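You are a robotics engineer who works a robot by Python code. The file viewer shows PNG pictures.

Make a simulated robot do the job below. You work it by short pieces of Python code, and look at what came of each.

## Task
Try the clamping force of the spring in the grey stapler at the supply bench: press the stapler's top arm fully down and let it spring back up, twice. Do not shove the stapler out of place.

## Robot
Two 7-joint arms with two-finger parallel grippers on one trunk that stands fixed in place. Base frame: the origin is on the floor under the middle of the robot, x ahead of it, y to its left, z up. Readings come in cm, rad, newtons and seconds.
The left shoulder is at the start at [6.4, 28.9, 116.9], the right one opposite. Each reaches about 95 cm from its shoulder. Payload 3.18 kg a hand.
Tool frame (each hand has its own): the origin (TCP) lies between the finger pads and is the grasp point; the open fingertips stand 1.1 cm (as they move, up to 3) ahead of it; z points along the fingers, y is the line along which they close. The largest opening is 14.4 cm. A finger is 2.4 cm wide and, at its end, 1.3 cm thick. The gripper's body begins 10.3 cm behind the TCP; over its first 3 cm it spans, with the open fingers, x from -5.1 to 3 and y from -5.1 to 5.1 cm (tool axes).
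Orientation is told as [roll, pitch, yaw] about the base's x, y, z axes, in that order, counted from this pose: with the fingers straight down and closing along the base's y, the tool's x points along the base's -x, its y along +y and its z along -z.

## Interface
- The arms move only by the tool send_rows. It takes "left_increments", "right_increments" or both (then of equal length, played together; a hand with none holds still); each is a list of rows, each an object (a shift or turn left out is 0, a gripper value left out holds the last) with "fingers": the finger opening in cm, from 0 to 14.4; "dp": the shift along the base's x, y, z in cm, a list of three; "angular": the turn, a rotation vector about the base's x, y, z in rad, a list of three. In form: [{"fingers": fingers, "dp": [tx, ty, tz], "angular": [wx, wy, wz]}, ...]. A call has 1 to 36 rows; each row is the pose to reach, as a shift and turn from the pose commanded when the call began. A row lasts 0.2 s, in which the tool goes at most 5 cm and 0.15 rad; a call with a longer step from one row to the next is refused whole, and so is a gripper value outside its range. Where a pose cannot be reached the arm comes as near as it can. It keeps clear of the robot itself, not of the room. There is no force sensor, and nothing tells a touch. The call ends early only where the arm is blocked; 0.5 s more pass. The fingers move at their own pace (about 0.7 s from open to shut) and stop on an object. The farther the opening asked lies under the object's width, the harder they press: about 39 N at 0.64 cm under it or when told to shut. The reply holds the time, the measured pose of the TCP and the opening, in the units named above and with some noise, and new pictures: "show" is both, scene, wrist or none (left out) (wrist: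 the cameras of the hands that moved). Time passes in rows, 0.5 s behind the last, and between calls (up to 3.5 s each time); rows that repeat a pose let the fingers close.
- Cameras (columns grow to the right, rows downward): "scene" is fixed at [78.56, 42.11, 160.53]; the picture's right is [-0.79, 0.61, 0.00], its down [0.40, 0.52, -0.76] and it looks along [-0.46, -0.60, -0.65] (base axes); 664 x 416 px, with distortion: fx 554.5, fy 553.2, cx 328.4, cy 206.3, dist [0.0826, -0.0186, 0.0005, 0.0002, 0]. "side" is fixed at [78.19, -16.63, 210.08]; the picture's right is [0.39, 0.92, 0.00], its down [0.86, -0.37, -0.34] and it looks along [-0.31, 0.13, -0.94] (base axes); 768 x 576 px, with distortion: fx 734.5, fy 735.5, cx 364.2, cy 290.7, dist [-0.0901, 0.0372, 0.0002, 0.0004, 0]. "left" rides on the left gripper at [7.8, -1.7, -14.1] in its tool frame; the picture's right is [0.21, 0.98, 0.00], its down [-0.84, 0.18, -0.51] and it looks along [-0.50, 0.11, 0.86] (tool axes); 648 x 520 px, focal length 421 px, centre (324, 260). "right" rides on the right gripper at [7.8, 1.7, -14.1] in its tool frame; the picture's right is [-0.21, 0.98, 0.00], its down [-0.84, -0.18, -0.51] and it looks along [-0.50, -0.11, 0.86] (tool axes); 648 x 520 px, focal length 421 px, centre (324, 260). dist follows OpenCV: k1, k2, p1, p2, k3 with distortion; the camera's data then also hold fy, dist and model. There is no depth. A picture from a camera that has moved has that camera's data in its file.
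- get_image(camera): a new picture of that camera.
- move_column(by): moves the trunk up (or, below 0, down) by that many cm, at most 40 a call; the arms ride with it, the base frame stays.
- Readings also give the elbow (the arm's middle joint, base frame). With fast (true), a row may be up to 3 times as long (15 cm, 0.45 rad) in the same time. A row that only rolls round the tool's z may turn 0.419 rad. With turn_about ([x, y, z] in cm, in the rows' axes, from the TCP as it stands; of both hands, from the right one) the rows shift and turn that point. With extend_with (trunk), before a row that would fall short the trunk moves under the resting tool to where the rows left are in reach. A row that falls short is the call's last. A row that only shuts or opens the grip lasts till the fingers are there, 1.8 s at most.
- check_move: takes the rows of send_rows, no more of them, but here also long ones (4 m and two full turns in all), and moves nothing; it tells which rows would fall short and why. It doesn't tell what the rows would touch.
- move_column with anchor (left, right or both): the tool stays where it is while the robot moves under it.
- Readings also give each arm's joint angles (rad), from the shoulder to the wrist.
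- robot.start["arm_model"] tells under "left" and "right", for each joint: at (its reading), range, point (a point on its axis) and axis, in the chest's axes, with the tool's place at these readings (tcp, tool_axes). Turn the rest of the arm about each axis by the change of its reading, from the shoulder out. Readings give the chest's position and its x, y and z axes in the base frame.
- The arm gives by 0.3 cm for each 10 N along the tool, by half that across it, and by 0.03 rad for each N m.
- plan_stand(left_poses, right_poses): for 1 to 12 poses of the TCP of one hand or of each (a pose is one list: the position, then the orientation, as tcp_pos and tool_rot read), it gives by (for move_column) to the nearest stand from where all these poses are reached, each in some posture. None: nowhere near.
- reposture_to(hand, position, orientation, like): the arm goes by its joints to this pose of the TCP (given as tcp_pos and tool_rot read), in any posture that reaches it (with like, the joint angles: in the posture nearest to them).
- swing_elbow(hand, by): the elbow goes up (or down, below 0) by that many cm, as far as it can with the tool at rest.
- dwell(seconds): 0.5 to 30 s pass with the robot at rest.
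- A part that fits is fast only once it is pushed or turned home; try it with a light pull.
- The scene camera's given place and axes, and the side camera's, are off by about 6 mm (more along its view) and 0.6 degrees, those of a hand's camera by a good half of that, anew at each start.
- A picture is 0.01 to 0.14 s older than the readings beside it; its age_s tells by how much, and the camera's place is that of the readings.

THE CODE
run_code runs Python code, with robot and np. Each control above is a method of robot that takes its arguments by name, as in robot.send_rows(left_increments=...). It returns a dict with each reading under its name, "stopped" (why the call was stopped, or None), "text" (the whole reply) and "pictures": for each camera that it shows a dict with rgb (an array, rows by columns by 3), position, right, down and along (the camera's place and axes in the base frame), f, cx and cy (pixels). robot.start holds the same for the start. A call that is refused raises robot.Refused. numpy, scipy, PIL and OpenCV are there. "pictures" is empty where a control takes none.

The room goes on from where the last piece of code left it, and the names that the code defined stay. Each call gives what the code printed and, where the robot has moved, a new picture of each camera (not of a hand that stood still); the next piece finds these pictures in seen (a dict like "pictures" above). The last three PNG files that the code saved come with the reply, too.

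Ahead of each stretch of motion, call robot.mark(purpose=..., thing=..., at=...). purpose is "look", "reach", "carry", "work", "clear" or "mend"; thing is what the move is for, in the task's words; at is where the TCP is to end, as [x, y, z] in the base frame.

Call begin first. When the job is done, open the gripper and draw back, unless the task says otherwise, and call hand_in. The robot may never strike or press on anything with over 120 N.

Request:
begin()

```text
The code runs in /workdir/runs/start0.
t: 0.0
left_tcp_pos: [37.69, 18.09, 121.45]
left_tool_rot: [-0.003, -0.001, 0.002]
left_gripper_width: 14.4
left_joint angles: [2.285, 0.675, -1.438, 1.951, -1.74, 2.335, -2.594]
left_elbow: [30.26, 49.25, 135.35]
right_tcp_pos: [31.92, -12.45, 123.59]
right_tool_rot: [0.0, 0.0, -0.001]
right_gripper_width: 14.38
right_joint angles: [2.34, 0.534, -1.351, 1.972, -1.581, 2.267, -2.349]
right_elbow: [31.03, -44.46, 138.67]
trunk travel left (down, up): [-25.0, 11.9]
chest position: [4.36, 0.01, 117.01]
chest axes: [[0.9978, -0.0004, -0.0661], [0.0004, 1.0, 0.0], [0.0661, 0.0, 0.9978]]
at 0 s; pictures: scene, right, left, side
```

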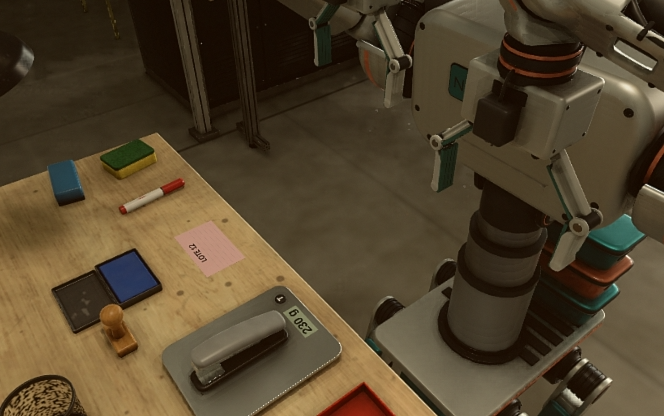

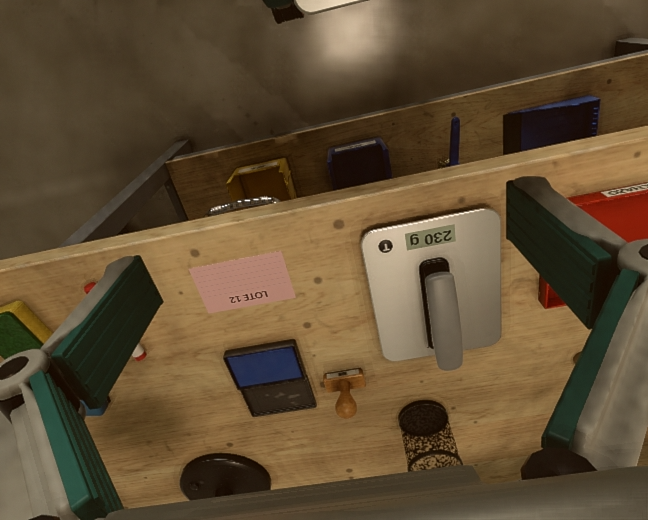

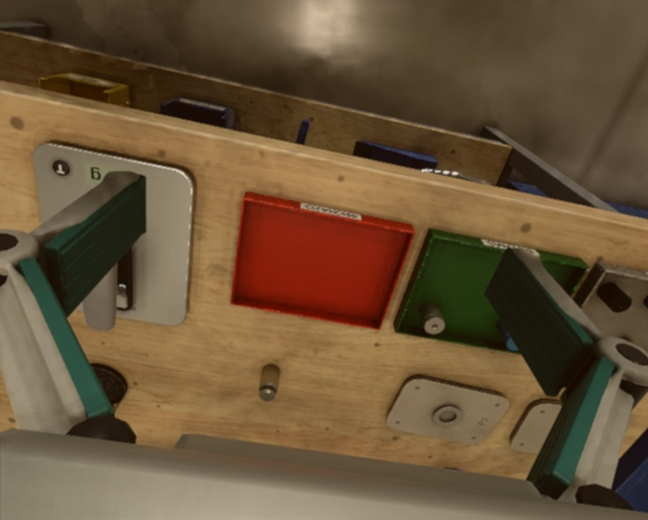

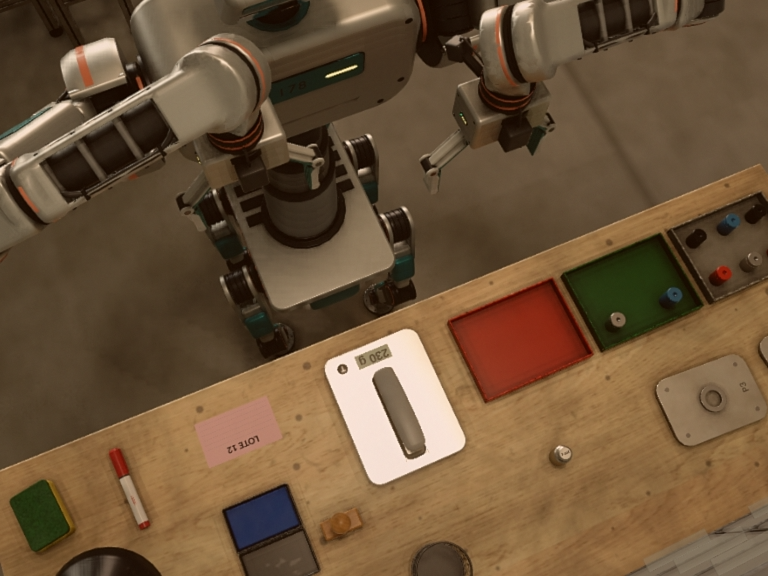

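```python
import cv2, numpy as np
from PIL import Image
S=robot.start
print(S.keys())
for k,v in S['pictures'].items():
    print(k,{a:b for a,b in v.items() if a!='rgb'})
def crop(p,box,s,name):
    im=Image.fromarray(p['rgb']).crop(box)
    im=im.resize((im.width*s,im.height*s),Image.BICUBIC); im.save(name)
P=S['pictures']
crop(P['scene'],(150,270,350,416),6,'a.png')
crop(P['side'],(310,320,480,495),6,'b.png')
crop(P['right'],(350,195,520,385),6,'c.png')
print(S['arm_model'])
```

```text
dict_keys(['stopped', 'text', 't', 'left_tcp_pos', 'left_tool_rot', 'left_gripper_width', 'left_joint angles', 'left_elbow', 'right_tcp_pos', 'right_tool_rot', 'right_gripper_width', 'right_joint angles', 'right_elbow', 'trunk travel left (down, up)', 'chest position', 'chest axes', 'pictures', 'arm_model'])
scene {'position': array([ 78.56,  42.11, 160.53]), 'right': array([-0.7905,  0.6124,  0.    ]), 'down': array([ 0.399 ,  0.515 , -0.7587]), 'along': array([-0.4646, -0.5998, -0.6515]), 'f': 554.5, 'cx': 328.4, 'cy': 206.3, 'fy': 553.2, 'dist': array([ 0.0826, -0.0186,  0.0005,  0.0002,  0.    ]), 'model': 'radial', 'age_s': 0.04}
right {'position': array([ 24.07, -10.8 , 137.62]), 'right': array([2.116e-01, 9.774e-01, 3.000e-04]), 'down': array([ 0.8421, -0.1825,  0.5074]), 'along': array([ 0.496 , -0.1072, -0.8617]), 'f': 420.6, 'cx': 324.0, 'cy': 260.0, 'age_s': 0.031}
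left {'position': array([ 29.9 ,  16.4 , 135.55]), 'right': array([-0.2085,  0.978 , -0.0012]), 'down': array([0.8437, 0.1805, 0.5055]), 'along': array([ 0.4946,  0.1044, -0.8628]), 'f': 420.6, 'cx': 324.0, 'cy': 260.0, 'age_s': 0.05}
side {'position': array([ 78.19, -16.63, 210.08]), 'right': array([0.3916, 0.9202, 0.    ]), 'down': array([ 0.865 , -0.3681, -0.3411]), 'along': array([-0.3138,  0.1336, -0.94  ]), 'f': 734.5, 'cx': 364.2, 'cy': 290.7, 'fy': 735.5, 'dist': array([-0.0901,  0.0372,  0.0002,  0.0004,  0.    ]), 'model': 'radial', 'age_s': 0.029}
{'left': {'at': [2.28464, 0.67457, -1.43798, 1.95075, -1.74079, 2.33455, -2.59286], 'range': [[-1.15192, 2.96706], [-0.40143, 2.56563], [-2.56563, 2.56563], [0.03491, 2.51327], [-2.86234, 2.86234], [-2.86234, 2.86234], [-3.00197, 3.00197]], 'point': [[2.0, 21.56, 0.0], [2.0, 28.86, 0.0], [8.45, 35.68, 5.58], [24.68, 49.17, 20.19], [28.29, 39.87, 25.27], [31.38, 18.15, 31.66], [31.74, 18.14, 26.17]], 'axis': [[0.0, -1.0, 0.0], [-0.6547, 0.0, 0.7559], [-0.5903, -0.6246, -0.5113], [0.7114, -0.1034, -0.6951], [-0.1351, 0.9505, -0.2796], [0.4168, 0.7405, 0.5271], [-0.0653, 0.0019, 0.9979]], 'slides': [False, False, False, False, False, False, False], 'tcp': [33.02, 18.1, 6.61], 'tool_axes': [[-0.9979, -0.0017, -0.0653], [-0.0016, 1.0, -0.002], [0.0653, -0.0019, -0.9979]]}, 'right': {'at': [2.34118, 0.5332, -1.35141, 1.97205, -1.58144, 2.26666, -2.35009], 'range': [[-1.15192, 2.96706], [-0.40143, 2.56563], [-2.56563, 2.56563], [0.03491, 2.51327], [-2.86234, 2.86234], [-2.86234, 2.86234], [-3.00197, 3.00197]], 'point': [[2.0, -21.56, 0.0], [2.0, -28.86, 0.0], [8.75, -34.41, 6.55], [25.14, -44.73, 23.4], [26.6, -34.71, 28.18], [25.38, -12.5, 33.38], [25.74, -12.5, 27.9]], 'axis': [[0.0, -1.0, 0.0], [0.6964, 0.0, -0.7177], [0.6181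, -0.5083, 0.5997], [-0.7591, -0.1875, 0.6234], [-0.0532, 0.9723, 0.2276], [-0.5814, 0.6089, -0.5396], [0.066, 0.0001, -0.9978]], 'slides': [False, False, False, False, False, False, False], 'tcp': [27.04, -12.5, 8.34], 'tool_axes': [[-0.9978, 0.0006, -0.066], [0.0005, 1.0, 0.0001], [0.066, 0.0001, -0.9978]]}}
at 0 s; pictures: a.png, b.png, c.png
```

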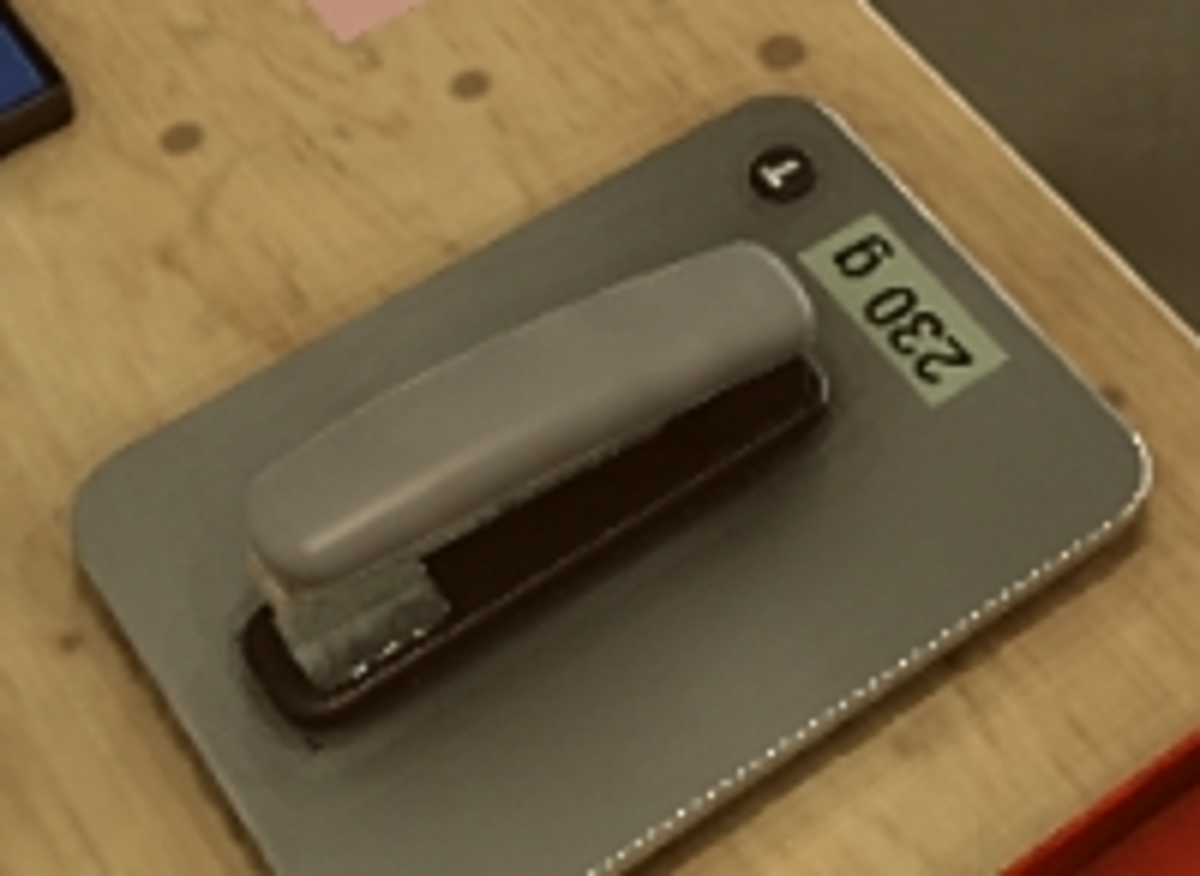

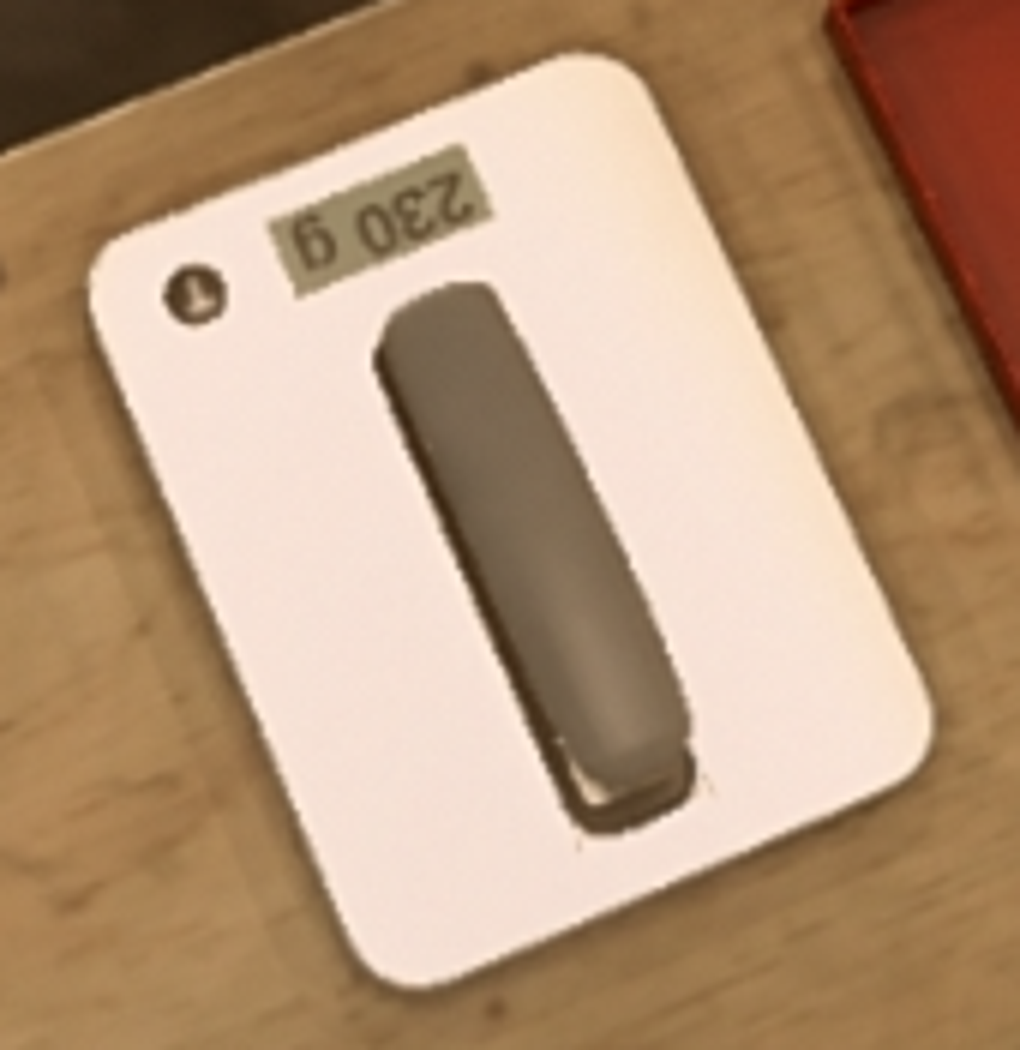

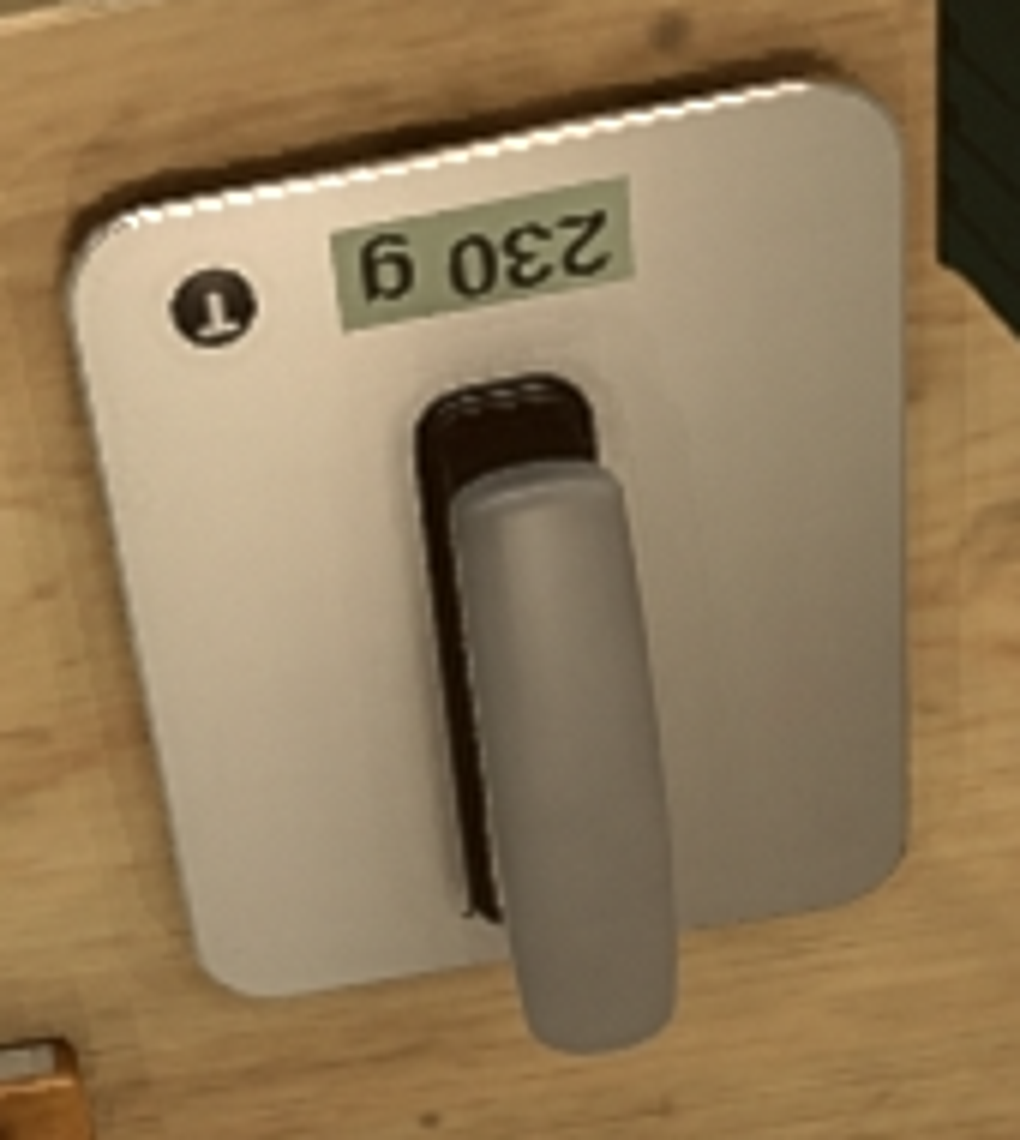

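```python
def grab(cam,n=5):
    ims=[];
    for i in range(n):
        r=robot.get_image(camera=cam)
        p=r['pictures'][cam]; ims.append(p['rgb'].astype(float))
    q=dict(p); q['rgb']=np.mean(ims,0).round().astype(np.uint8); return q
A={c:grab(c) for c in ['scene','side','left','right']}
def cropg(p,box,s,name,step=10,gamma=1.0):
    im=p['rgb'].astype(float)/255
    im=(im**gamma*255).astype(np.uint8)
    im=Image.fromarray(im).crop(box)
    im=np.array(im.resize((im.width*s,im.height*s),Image.BICUBIC))
    x0,y0,x1,y1=box
    for x in range((x0//step+1)*step,x1,step):
        X=int((x-x0+.5)*s); cv2.line(im,(X,0),(X,8),(0,255,255),1); cv2.putText(im,str(x),(X-12,20),0,0.4,(0,255,255),1)
    for y in range((y0//step+1)*step,y1,step):
        Y=int((y-y0+.5)*s); cv2.line(im,(0,Y),(8,Y),(0,255,255),1); cv2.putText(im,str(y),(10,Y+4),0,0.4,(0,255,255),1)
    Image.fromarray(im).save(name)
cropg(A['scene'],(175,290,315,405),9,'a.png',gamma=0.6)
cropg(A['left'],(20,130,210,345),5,'b.png',gamma=0.7)
cropg(A['right'],(395,240,485,380),8,'c.png',gamma=0.6)
```

```text
at 0 s; pictures: a.png, b.png, c.png
```

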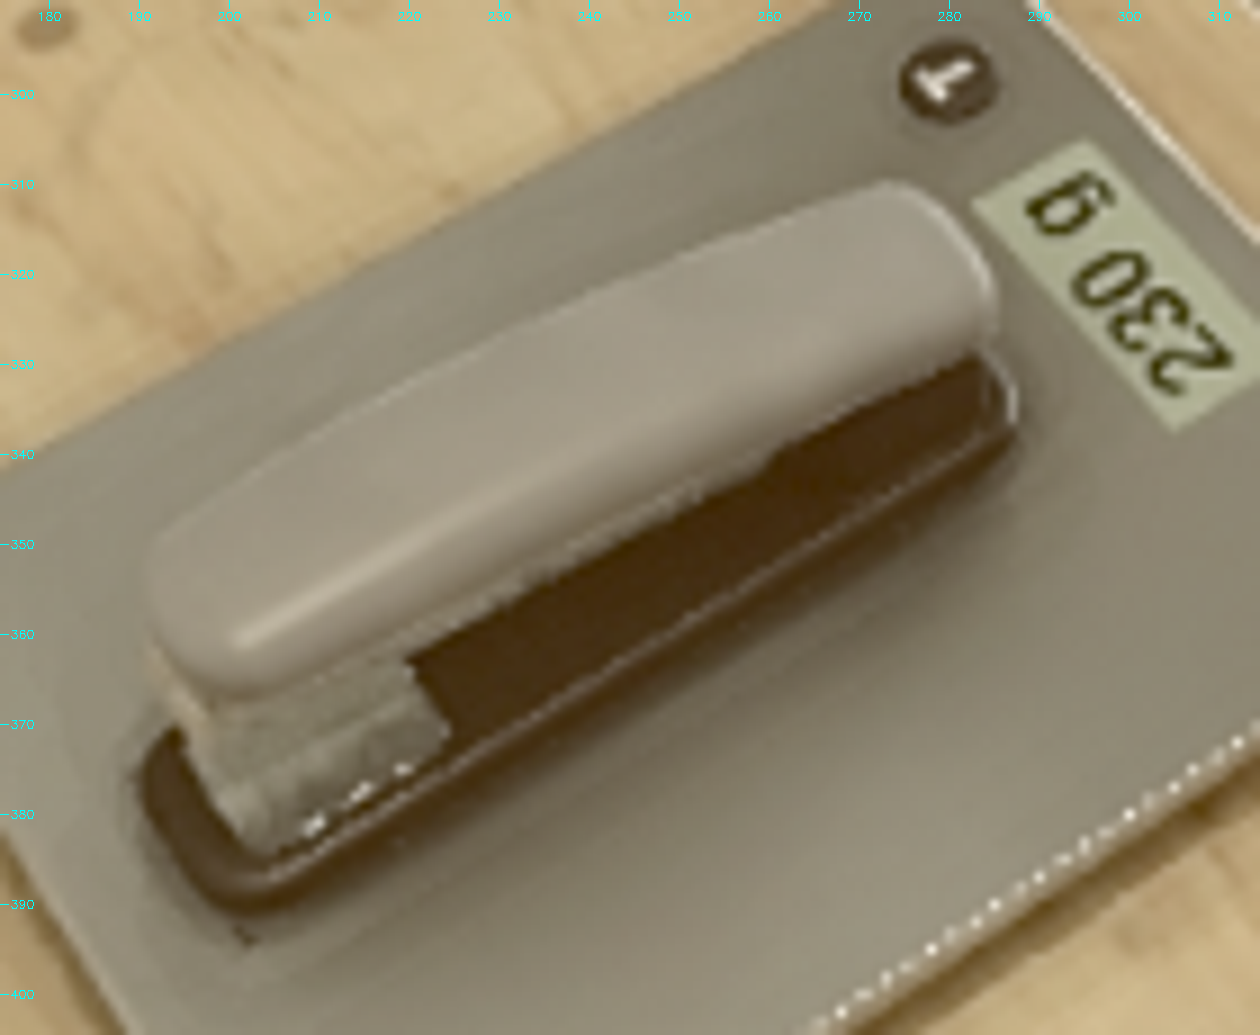

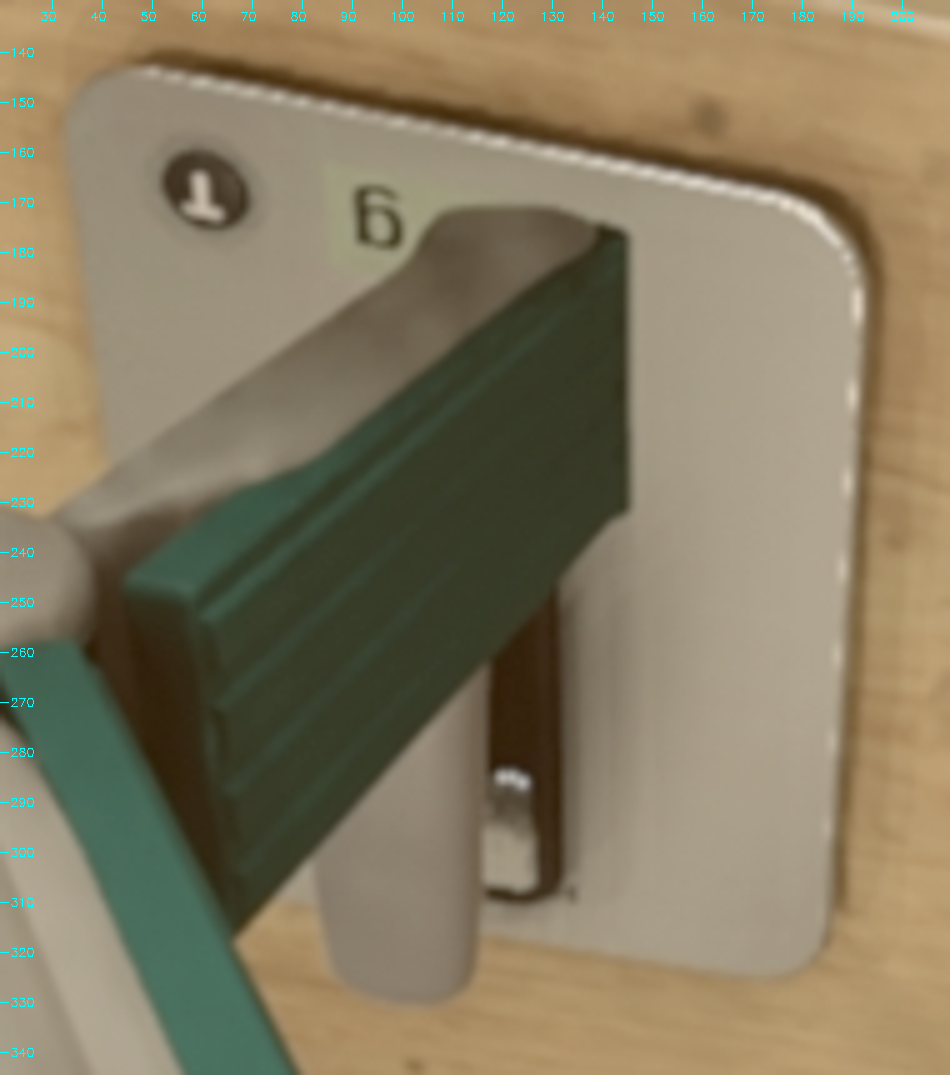

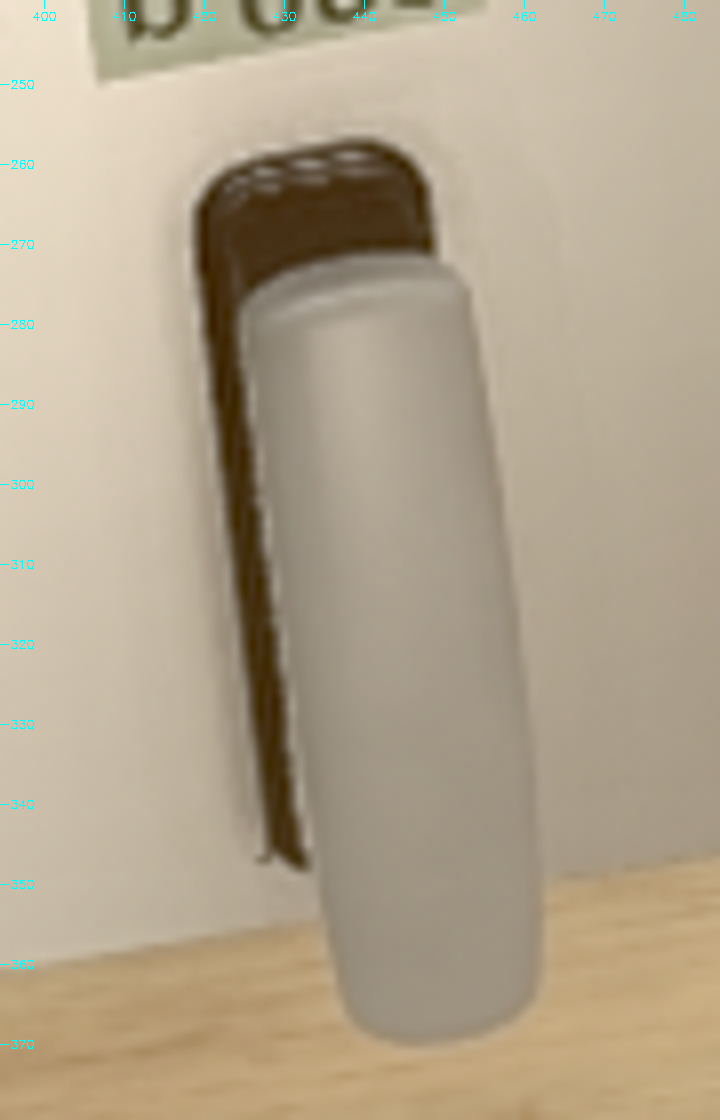

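```python
from scipy.optimize import least_squares
from scipy.spatial.transform import Rotation as Rot
def camK(p):
    return np.array([[p['f'],0,p['cx']],[0,p.get('fy',p['f']),p['cy']],[0,0,1.]]), np.array(p.get('dist',np.zeros(5)),float)
def camR(p):
    R=np.array([p['right'],p['down'],p['along']],float); u,_,v=np.linalg.svd(R); return u@v
def proj(p,X):
    K,d=camK(p); R=camR(p); X=np.atleast_2d(np.array(X,float))
    Xc=(X-p['position'])@R.T
    return cv2.projectPoints(Xc,np.zeros(3),np.zeros(3),K,d)[0].reshape(-1,2)
def ray(p,uv):
    K,d=camK(p); n=cv2.undistortPoints(np.array([[uv]],float),K,d)[0,0]
    v=camR(p).T@np.array([n[0],n[1],1]); return v/np.linalg.norm(v)
def onz(p,uv,z):
    v=ray(p,uv); return p['position']+v*(z-p['position'][2])/v[2]
def tri(obs,C=None):
    C=C or A
    M=np.zeros((3,3));b=np.zeros(3)
    for c,uv in obs.items():
        v=ray(C[c],uv); Q=np.eye(3)-np.outer(v,v); M+=Q; b+=Q@C[c]['position']
    X=np.linalg.solve(M,b)
    return X,{c:(proj(C[c],X)[0]-uv).round(1) for c,uv in obs.items()}
def cc(box,s,X,Y): return (box[0]+X/s-.5, box[1]+Y/s-.5)
bs=(150,270);bd=(310,320);br=(350,195);bl=(20,130)
pts={
'T':dict(scene=cc(bs,6,782,174),side=cc(bd,6,195,294),right=cc(br,6,214,307),left=cc(bl,5,206,190)),
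'd1':dict(scene=cc(bs,6,873,213),side=cc(bd,6,266,219),right=cc(br,6,331,235),left=cc(bl,5,328,168)),
'd2':dict(scene=cc(bs,6,797,256),side=cc(bd,6,297,300),right=cc(br,6,343,333),left=cc(bl,5,333,260)),
'd3':dict(scene=cc(bs,6,935,408),side=cc(bd,6,496,215),right=cc(br,6,636,276)),
'd4':dict(scene=cc(bs,6,1009,358),side=cc(bd,6,465,142),right=cc(br,6,628,176)),
'knot1':dict(scene=cc(bs,6,1112,396),side=cc(bd,6,478,72),right=cc(br,6,668,31),left=cc(bl,5,708,117)),
'knot2':dict(scene=cc(bs,6,70,640),side=cc(bd,6,494,1009),right=cc(br,6,430,1119),left=cc(bl,5,415,1066)),
'footL':dict(scene=cc(bs,6,314,743),side=cc(bd,6,709,790),left=cc(bl,5,572,893)),
'footR':dict(side=cc(bd,6,579,846),right=cc(br,6,466,914)),
}
for k,o in pts.items():
    X,e=tri(o); print(k,X.round(2),e)
Image.fromarray(A['scene']['rgb']).resize((1328,832),Image.BICUBIC).save('a.png')
Image.fromarray(A['side']['rgb']).resize((1536,1152),Image.BICUBIC).save('b.png')
Image.fromarray(A['right']['rgb']).resize((1296,1040),Image.BICUBIC).save('c.png')
```

```text
T [49.73 -8.41 91.73] {'scene': array([-2.6, -0.2]), 'side': array([ 0.5, -0.7]), 'right': array([ 1.5, -2.8]), 'left': array([-1.5,  0. ])}
d1 [48.6  -5.81 91.78] {'scene': array([-2.6, -0.2]), 'side': array([ 0.5, -0.4]), 'right': array([ 2. , -2.6]), 'left': array([-1.7, -0.6])}
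d2 [50.92 -5.9  91.65] {'scene': array([-2.5,  0.1]), 'side': array([ 0.3, -0.9]), 'right': array([ 1.3, -2.9]), 'left': array([-1.4,  0.9])}
d3 [5.090e+01 9.000e-02 9.177e+01] {'scene': array([-2.9, -0.4]), 'side': array([ 0.3, -0.8]), 'right': array([ 1.3, -2.2])}
d4 [4.86e+01 9.00e-02 9.18e+01] {'scene': array([-2.9, -0. ]), 'side': array([-0.1, -1. ]), 'right': array([ 1.6, -2. ])}
knot1 [46.46  1.55 89.97] {'scene': array([-2.9,  0.2]), 'side': array([ 0.2, -0.7]), 'right': array([ 2.1, -2.4]), 'left': array([-1.1, -0.4])}
knot2 [71.27 -6.38 93.66] {'scene': array([-9.9, -1. ]), 'side': array([15.8, -3.2]), 'right': array([ 1.7, -6. ]), 'left': array([-17.8,  -8.1])}
footL [67.29 -1.   91.62] {'scene': array([-2.8,  1.8]), 'side': array([-0.2, -2.4]), 'left': array([-0.7, -0.4])}
footR [67.67 -5.01 91.91] {'side': array([-0.4,  0.2]), 'right': array([ 0.4, -0. ])}
at 0 s; pictures: a.png, b.png, c.png
```

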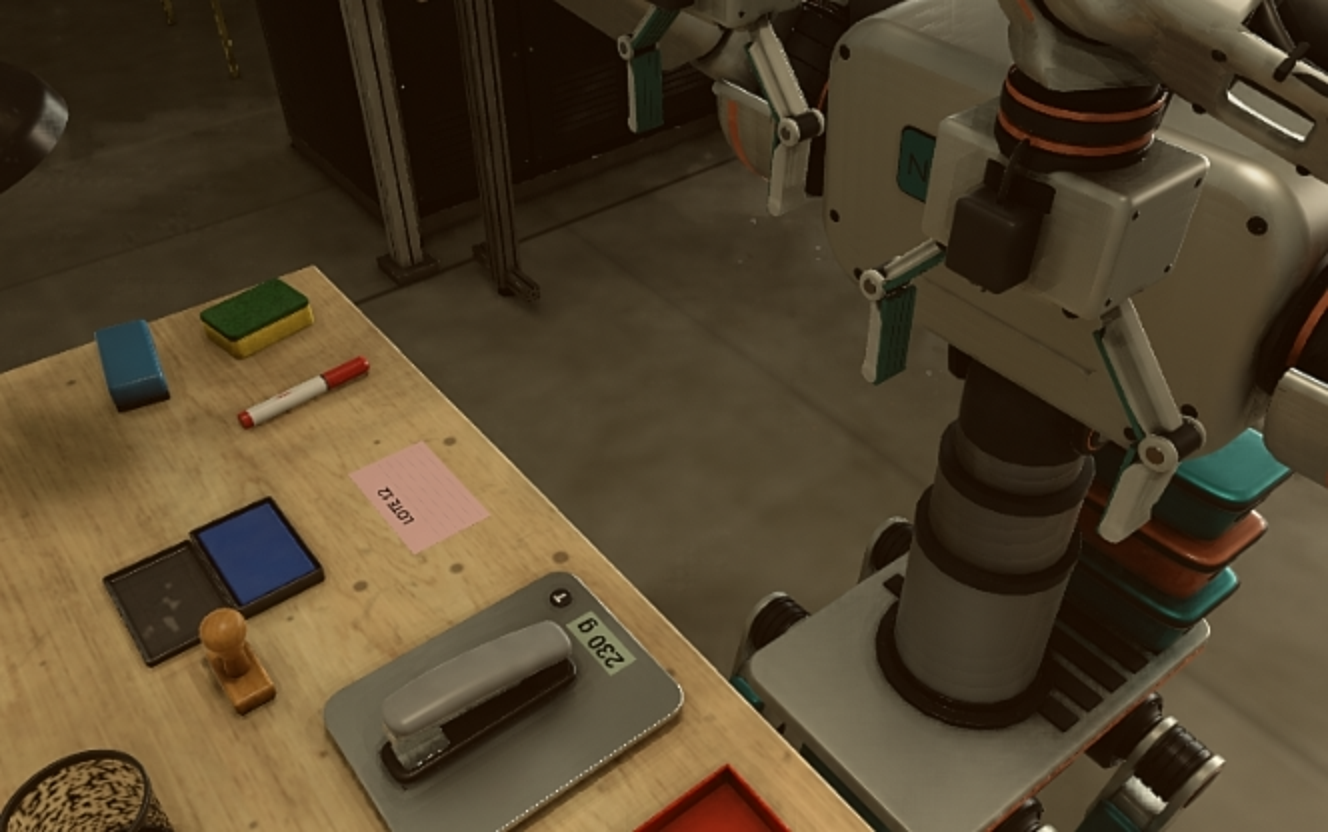

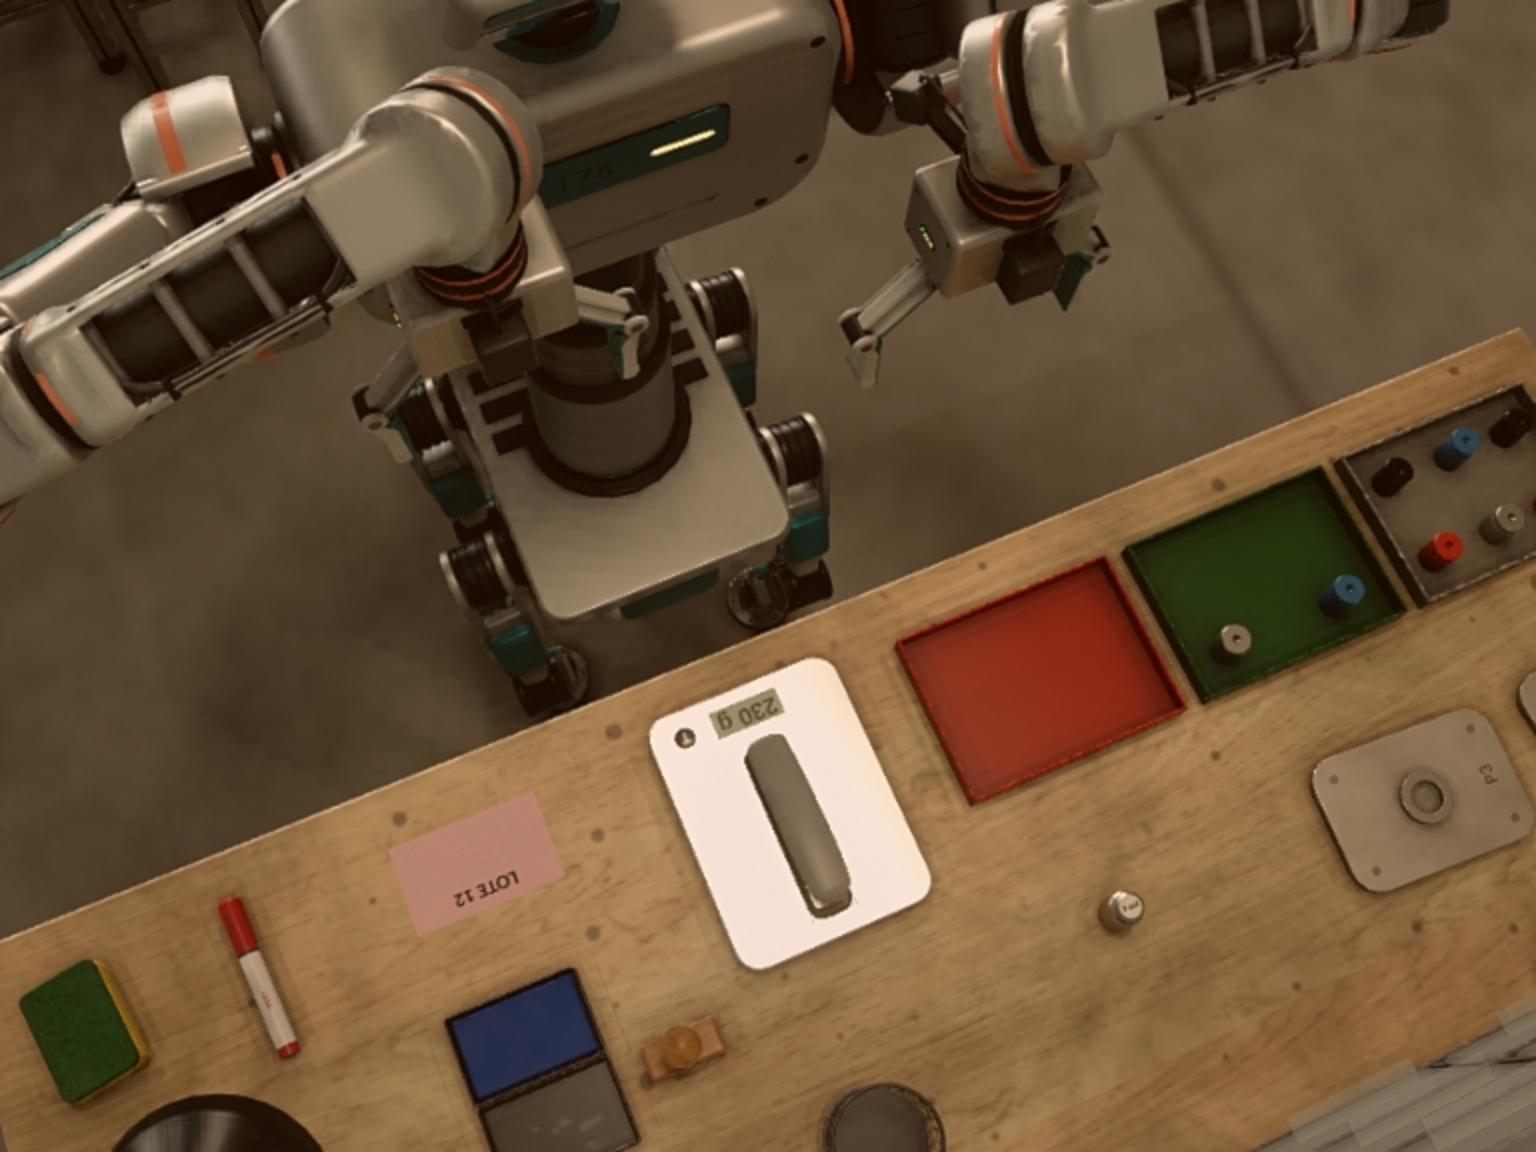

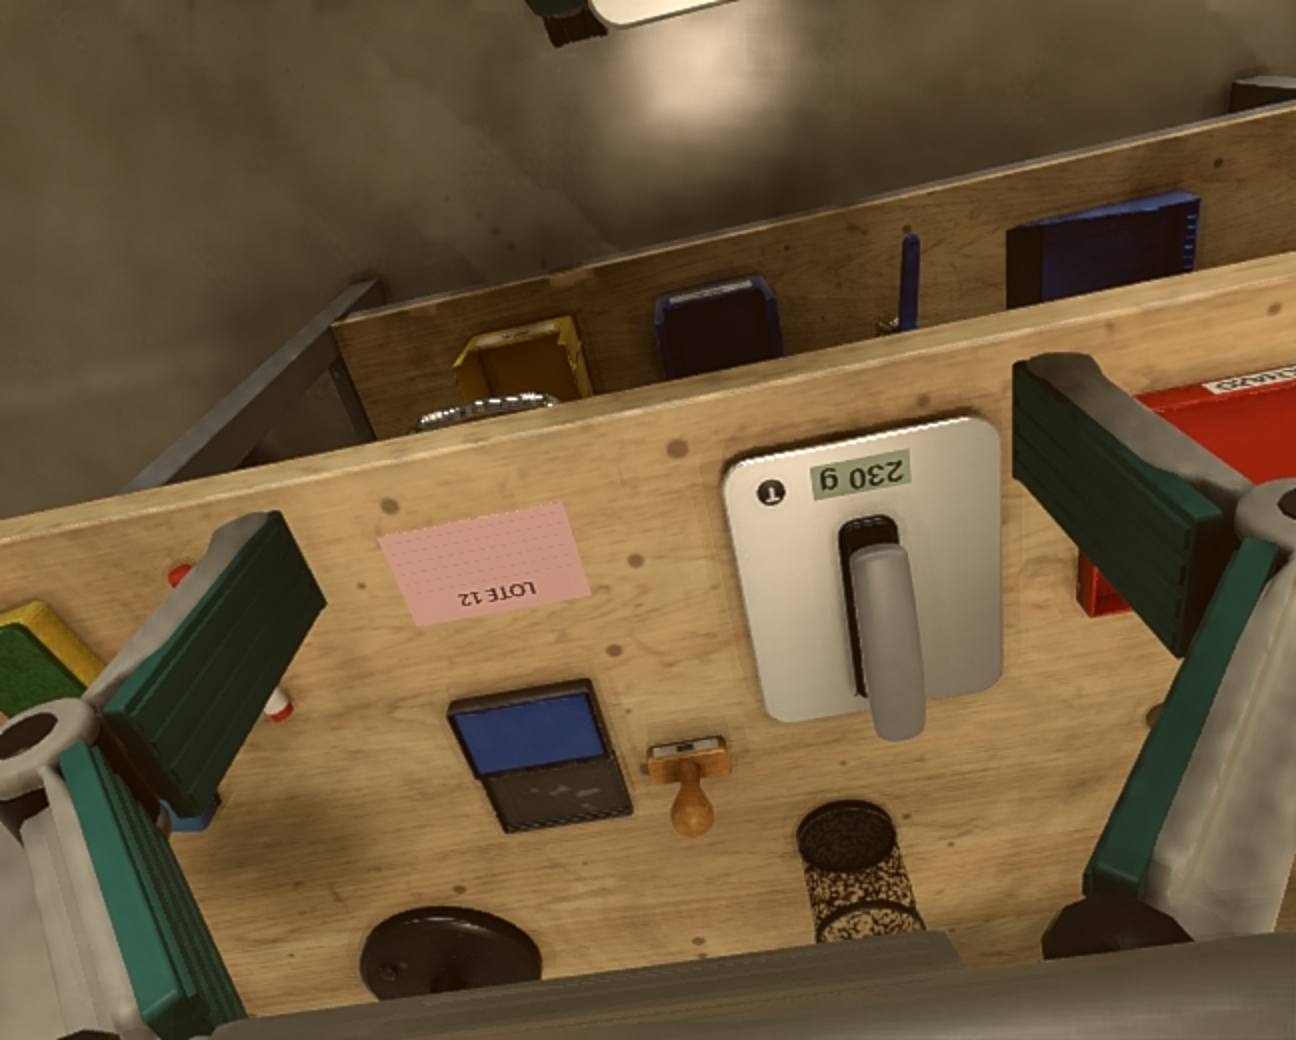

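```python
h=lambda X,Y:(X/2-.5,Y/2-.5)
pts.pop('knot2',None)
pts.update({
'A':dict(scene=h(561,557),side=h(613,732),right=h(677,448),left=(16.5,122.5)),
'B':dict(scene=h(457,568),side=h(597,835),right=h(635,561)),
'C':dict(scene=h(360,586),side=h(592,933),right=h(614,650)),
'D':dict(scene=h(449,441),side=h(399,819),right=h(389,506)),
'E':dict(scene=h(376,441),side=h(373,900),right=h(361,586)),
'c1':dict(scene=h(423,441),side=h(390,848),right=h(378,537)),
'c2':dict(scene=h(490,515),side=h(533,792),right=h(563,502)),
'c3':dict(scene=h(416,553),side=h(565,876),right=h(591,596)),
'c4':dict(scene=h(349,477),side=h(421,937),right=h(417,626)),
'F':dict(side=h(982,566),right=h(1274,309),left=(340.5,177.5)),
'G':dict(side=h(1217,485),left=(518.5,216.5)),
'k2':dict(side=cc(bd,6,494,1009),right=cc(br,6,430,1119),left=cc(bl,5,415,1066)),
})
pts.pop('k2')
cams=['scene','side','left','right']
sig={'scene':(.6,.0105),'side':(.6,.0105),'left':(.35,.006),'right':(.35,.006)}
def adj(p,d):
    q=dict(p); R=camR(p)@Rot.from_rotvec(d[3:]).as_matrix().T
    q['position']=p['position']+d[:3]; q['right'],q['down'],q['along']=R; return q
names=list(pts)
X0=np.array([tri(pts[k])[0] for k in names])
table=['A','B','C','D','E','F','G','knot1','c1','c2','c3','c4']
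def res(x):
    C={c:adj(A[c],x[6*i:6*i+6]) for i,c in enumerate(cams)}
    X=x[25:].reshape(-1,3); r=[]
    for k,Xk in zip(names,X):
        for c,uv in pts[k].items(): r+=list((proj(C[c],Xk)[0]-uv)/0.4)
        if k in table: r.append((Xk[2]-x[24])/0.05)
    for i,c in enumerate(cams):
        r+=list(x[6*i:6*i+3]/sig[c][0]*1.5)+list(x[6*i+3:6*i+6]/sig[c][1]*1.5)
    return np.array(r)
sol=least_squares(res,np.r_[np.zeros(24),90,X0.ravel()],loss='soft_l1')
x=sol.x; print(x[:24].reshape(4,6).round(3),x[24])
cov=np.linalg.inv(sol.jac.T@sol.jac); sd=np.sqrt(np.diag(cov))
B={c:adj(A[c],x[6*i:6*i+6]) for i,c in enumerate(cams)}
for j,k in enumerate(names):
    X,e=tri(pts[k],B); print(k,X.round(2),sd[25+3*j:28+3*j].round(2),{c:list(v) for c,v in e.items()})
```

```text
[[ 0.35   0.529  0.209 -0.007 -0.003  0.002]
 [-0.076  0.114 -0.548  0.001  0.     0.004]
 [-0.044 -0.089  0.425  0.002 -0.002 -0.003]
 [-0.021 -0.065 -0.214  0.006  0.001 -0.   ]] 89.85236054038914
T [49.84 -8.5  91.76] [0.24 0.24 0.51] {'scene': [np.float64(0.2), np.float64(-0.1)], 'side': [np.float64(0.0), np.float64(0.1)], 'right': [np.float64(-0.2), np.float64(0.0)], 'left': [np.float64(0.2), np.float64(0.1)]}
d1 [48.7  -5.9  91.81] [0.23 0.23 0.51] {'scene': [np.float64(0.1), np.float64(-0.2)], 'side': [np.float64(0.1), np.float64(0.4)], 'right': [np.float64(0.3), np.float64(0.1)], 'left': [np.float64(-0.2), np.float64(-0.6)]}
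d2 [51.03 -5.99 91.68] [0.24 0.24 0.51] {'scene': [np.float64(0.3), np.float64(0.0)], 'side': [np.float64(-0.1), np.float64(-0.0)], 'right': [np.float64(-0.4), np.float64(-0.2)], 'left': [np.float64(0.2), np.float64(0.7)]}
d3 [5.099e+01 5.000e-02 9.170e+01] [0.24 0.23 0.51] {'scene': [np.float64(0.1), np.float64(-0.2)], 'side': [np.float64(0.3), np.float64(0.2)], 'right': [np.float64(-0.2), np.float64(-0.1)]}
d4 [4.869e+01 4.000e-02 9.174e+01] [0.23 0.23 0.51] {'scene': [np.float64(0.0), np.float64(0.1)], 'side': [np.float64(-0.1), np.float64(-0.1)], 'right': [np.float64(0.0), np.float64(0.1)]}
knot1 [46.56  1.47 89.98] [0.23 0.23 0.52] {'scene': [np.float64(-0.3), np.float64(-0.1)], 'side': [np.float64(0.2), np.float64(0.1)], 'right': [np.float64(0.3), np.float64(0.1)], 'left': [np.float64(-0.2), np.float64(-0.7)]}
footL [67.51 -1.1  91.9 ] [0.3  0.25 0.51] {'scene': [np.float64(-0.1), np.float64(0.3)], 'side': [np.float64(-0.3), np.float64(-0.3)], 'left': [np.float64(-0.0), np.float64(0.2)]}
footR [67.55 -4.85 91.7 ] [0.31 0.25 0.53] {'side': [np.float64(-0.2), np.float64(0.1)], 'right': [np.float64(0.3), np.float64(-0.0)]}
A [ 46.53 -13.7   89.81] [0.23 0.26 0.52] {'scene': [np.float64(-0.1), np.float64(-0.0)], 'side': [np.float64(0.1), np.float64(-0.1)], 'right': [np.float64(-0.1), np.float64(-0.1)], 'left': [np.float64(0.1), np.float64(0.1)]}
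B [ 54.13 -18.08  89.86] [0.26 0.28 0.52] {'scene': [np.float64(-0.1), np.float64(-0.1)], 'side': [np.float64(0.1), np.float64(0.1)], 'right': [np.float64(0.0), np.float64(-0.2)]}
C [ 61.35 -21.31  89.79] [0.29 0.3  0.52] {'scene': [np.float64(0.3), np.float64(0.0)], 'side': [np.float64(0.2), np.float64(0.1)], 'right': [np.float64(-0.3), np.float64(0.2)]}
D [ 46.61 -32.73  89.8 ] [0.25 0.35 0.53] {'scene': [np.float64(0.1), np.float64(-0.0)], 'side': [np.float64(0.1), np.float64(0.1)], 'right': [np.float64(-0.0), np.float64(-0.0)]}
E [ 52.11 -36.84  89.92] [0.27 0.38 0.53] {'scene': [np.float64(0.3), np.float64(0.1)], 'side': [np.float64(-0.1), np.float64(0.1)], 'right': [np.float64(-0.0), np.float64(0.2)]}
c1 [ 48.61 -34.2   89.9 ] [0.26 0.37 0.53] {'scene': [np.float64(-0.1), np.float64(-0.1)], 'side': [np.float64(-0.1), np.float64(0.1)], 'right': [np.float64(0.3), np.float64(-0.2)]}
c2 [ 48.73 -21.67  89.88] [0.24 0.29 0.52] {'scene': [np.float64(0.0), np.float64(0.1)], 'side': [np.float64(0.1), np.float64(-0.2)], 'right': [np.float64(-0.3), np.float64(0.2)]}
c3 [ 56.17 -21.65  89.99] [0.27 0.3  0.53] {'scene': [np.float64(-0.7), np.float64(0.1)], 'side': [np.float64(0.1), np.float64(-0.6)], 'right': [np.float64(-0.0), np.float64(-0.3)]}
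c4 [ 56.29 -34.27  89.64] [0.29 0.37 0.53] {'scene': [np.float64(-0.3), np.float64(-0.2)], 'side': [np.float64(-0.5), np.float64(-0.1)], 'right': [np.float64(0.9), np.float64(-0.4)]}
F [45.25 21.4  89.95] [0.24 0.29 0.53] {'side': [np.float64(0.6), np.float64(-0.1)], 'right': [np.float64(0.0), np.float64(0.3)], 'left': [np.float64(-0.7), np.float64(-0.9)]}
G [46.18 44.63 88.61] [0.38 0.51 0.53] {'side': [np.float64(-1.5), np.float64(1.1)], 'left': [np.float64(2.7), np.float64(0.7)]}
at 0 s; pictures: none, as the robot has not moved
```

```python
def ony(p,uv,y):
    v=ray(p,uv); return p['position']+v*(y-p['position'][1])/v[1]
ba=(175,290); bc=(395,240)
print('cap near end, top', tri(dict(scene=cc(ba,9,958,225),right=cc(bc,8,355,293),side=cc(bd,6,435,290)),B))
print('cap far end', tri(dict(scene=cc(ba,9,170,640),right=cc(bc,8,440,1046),side=cc(bd,6,645,775),left=cc(bl,5,400,1003)),B))
print('base near end', tri(dict(scene=cc(ba,9,985,350),right=cc(bc,8,305,160)),B))
print('scene lower edge of cap on y=-1.3')
for X,Y in [(230,700),(300,680),(400,630),(600,530),(760,455),(870,400),(975,350)]:
    print(ony(B['scene'],cc(ba,9,X,Y),-1.3).round(2))
print('scene upper edge of cap on y=-4.2')
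for X,Y in [(150,550),(200,502),(300,440),(400,385),(600,288),(760,222),(870,185)]:
    print(ony(B['scene'],cc(ba,9,X,Y),-4.2).round(2))
print('base edge y=-1.15')
for X,Y in [(270,880),(500,745),(750,580),(1000,430)]:
    print(ony(B['scene'],cc(ba,9,X,Y),-1.15).round(2))
print('bracket y=-1.6')
for X,Y in [(265,855),(450,735),(412,660),(210,730)]:
    print(ony(B['scene'],cc(ba,9,X,Y),-1.6).round(2))
print('side outline on z=96')
for X,Y in [(385,320),(495,292),(435,290),(690,730),(570,760),(645,775),(470,540),(590,480)]:
    print(onz(B['side'],cc(bd,6,X,Y),96).round(2))
print('right outline on z=96')
for X,Y in [(240,310),(470,290),(290,700),(525,680),(340,980),(543,950)]:
    print(onz(B['right'],cc(bc,8,X,Y),96).round(2))
cropg(A['scene'],(175,290,315,405),9,'a.png',gamma=0.35)
cropg(A['side'],(355,355,445,470),9,'b.png',gamma=0.8)
```

```text
cap near end, top (array([53.08595534, -2.96259302, 95.64398236]), {'scene': array([-0. ,  0.2]), 'right': array([0.9, 0.1]), 'side': array([-0.7,  0.1])})
cap far end (array([67.06391965, -3.03514651, 97.09861537]), {'scene': array([-1.3, -0.9]), 'right': array([ 0.4, -0.4]), 'side': array([ 0.4, -0.1]), 'left': array([ 0.6, -0.8])})
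base near end (array([52.80468373, -2.97541934, 92.18009157]), {'scene': array([-0.1, -0. ]), 'right': array([ 0.1, -0.1])})
scene lower edge of cap on y=-1.3
[66.79 -1.3  97.17]
[65.73 -1.3  96.68]
[64.12 -1.3  96.45]
[60.75 -1.3  95.97]
[57.93 -1.3  95.45]
[55.91 -1.3  95.16]
[53.93 -1.3  94.82]
scene upper edge of cap on y=-4.2
[66.56 -4.2  97.38]
[65.68 -4.2  97.79]
[64.01 -4.2  97.88]
[62.32 -4.2  97.82]
[58.86 -4.2  97.41]
[55.98 -4.2  96.8 ]
[53.94 -4.2  96.16]
base edge y=-1.15
[66.92 -1.15 92.8 ]
[63.02 -1.15 92.59]
[58.47 -1.15 92.81]
[53.69 -1.15 92.67]
bracket y=-1.6
[66.78 -1.6  92.76]
[63.6  -1.6  92.87]
[63.94 -1.6  95.16]
[67.09 -1.6  96.34]
side outline on z=96
[53.42 -4.43 96.  ]
[53.85 -1.45 96.  ]
[53.19 -2.89 96.  ]
[66.35 -1.44 96.  ]
[65.85 -4.58 96.  ]
[66.95 -2.97 96.  ]
[59.66 -4.68 96.  ]
[59.42 -1.17 96.  ]
right outline on z=96
[52.74 -4.8  96.  ]
[53.12 -1.48 96.  ]
[60.24 -4.71 96.  ]
[60.64 -1.07 96.  ]
[66.41 -4.42 96.  ]
[66.47 -1.08 96.  ]
at 0 s; pictures: a.png, b.png
```

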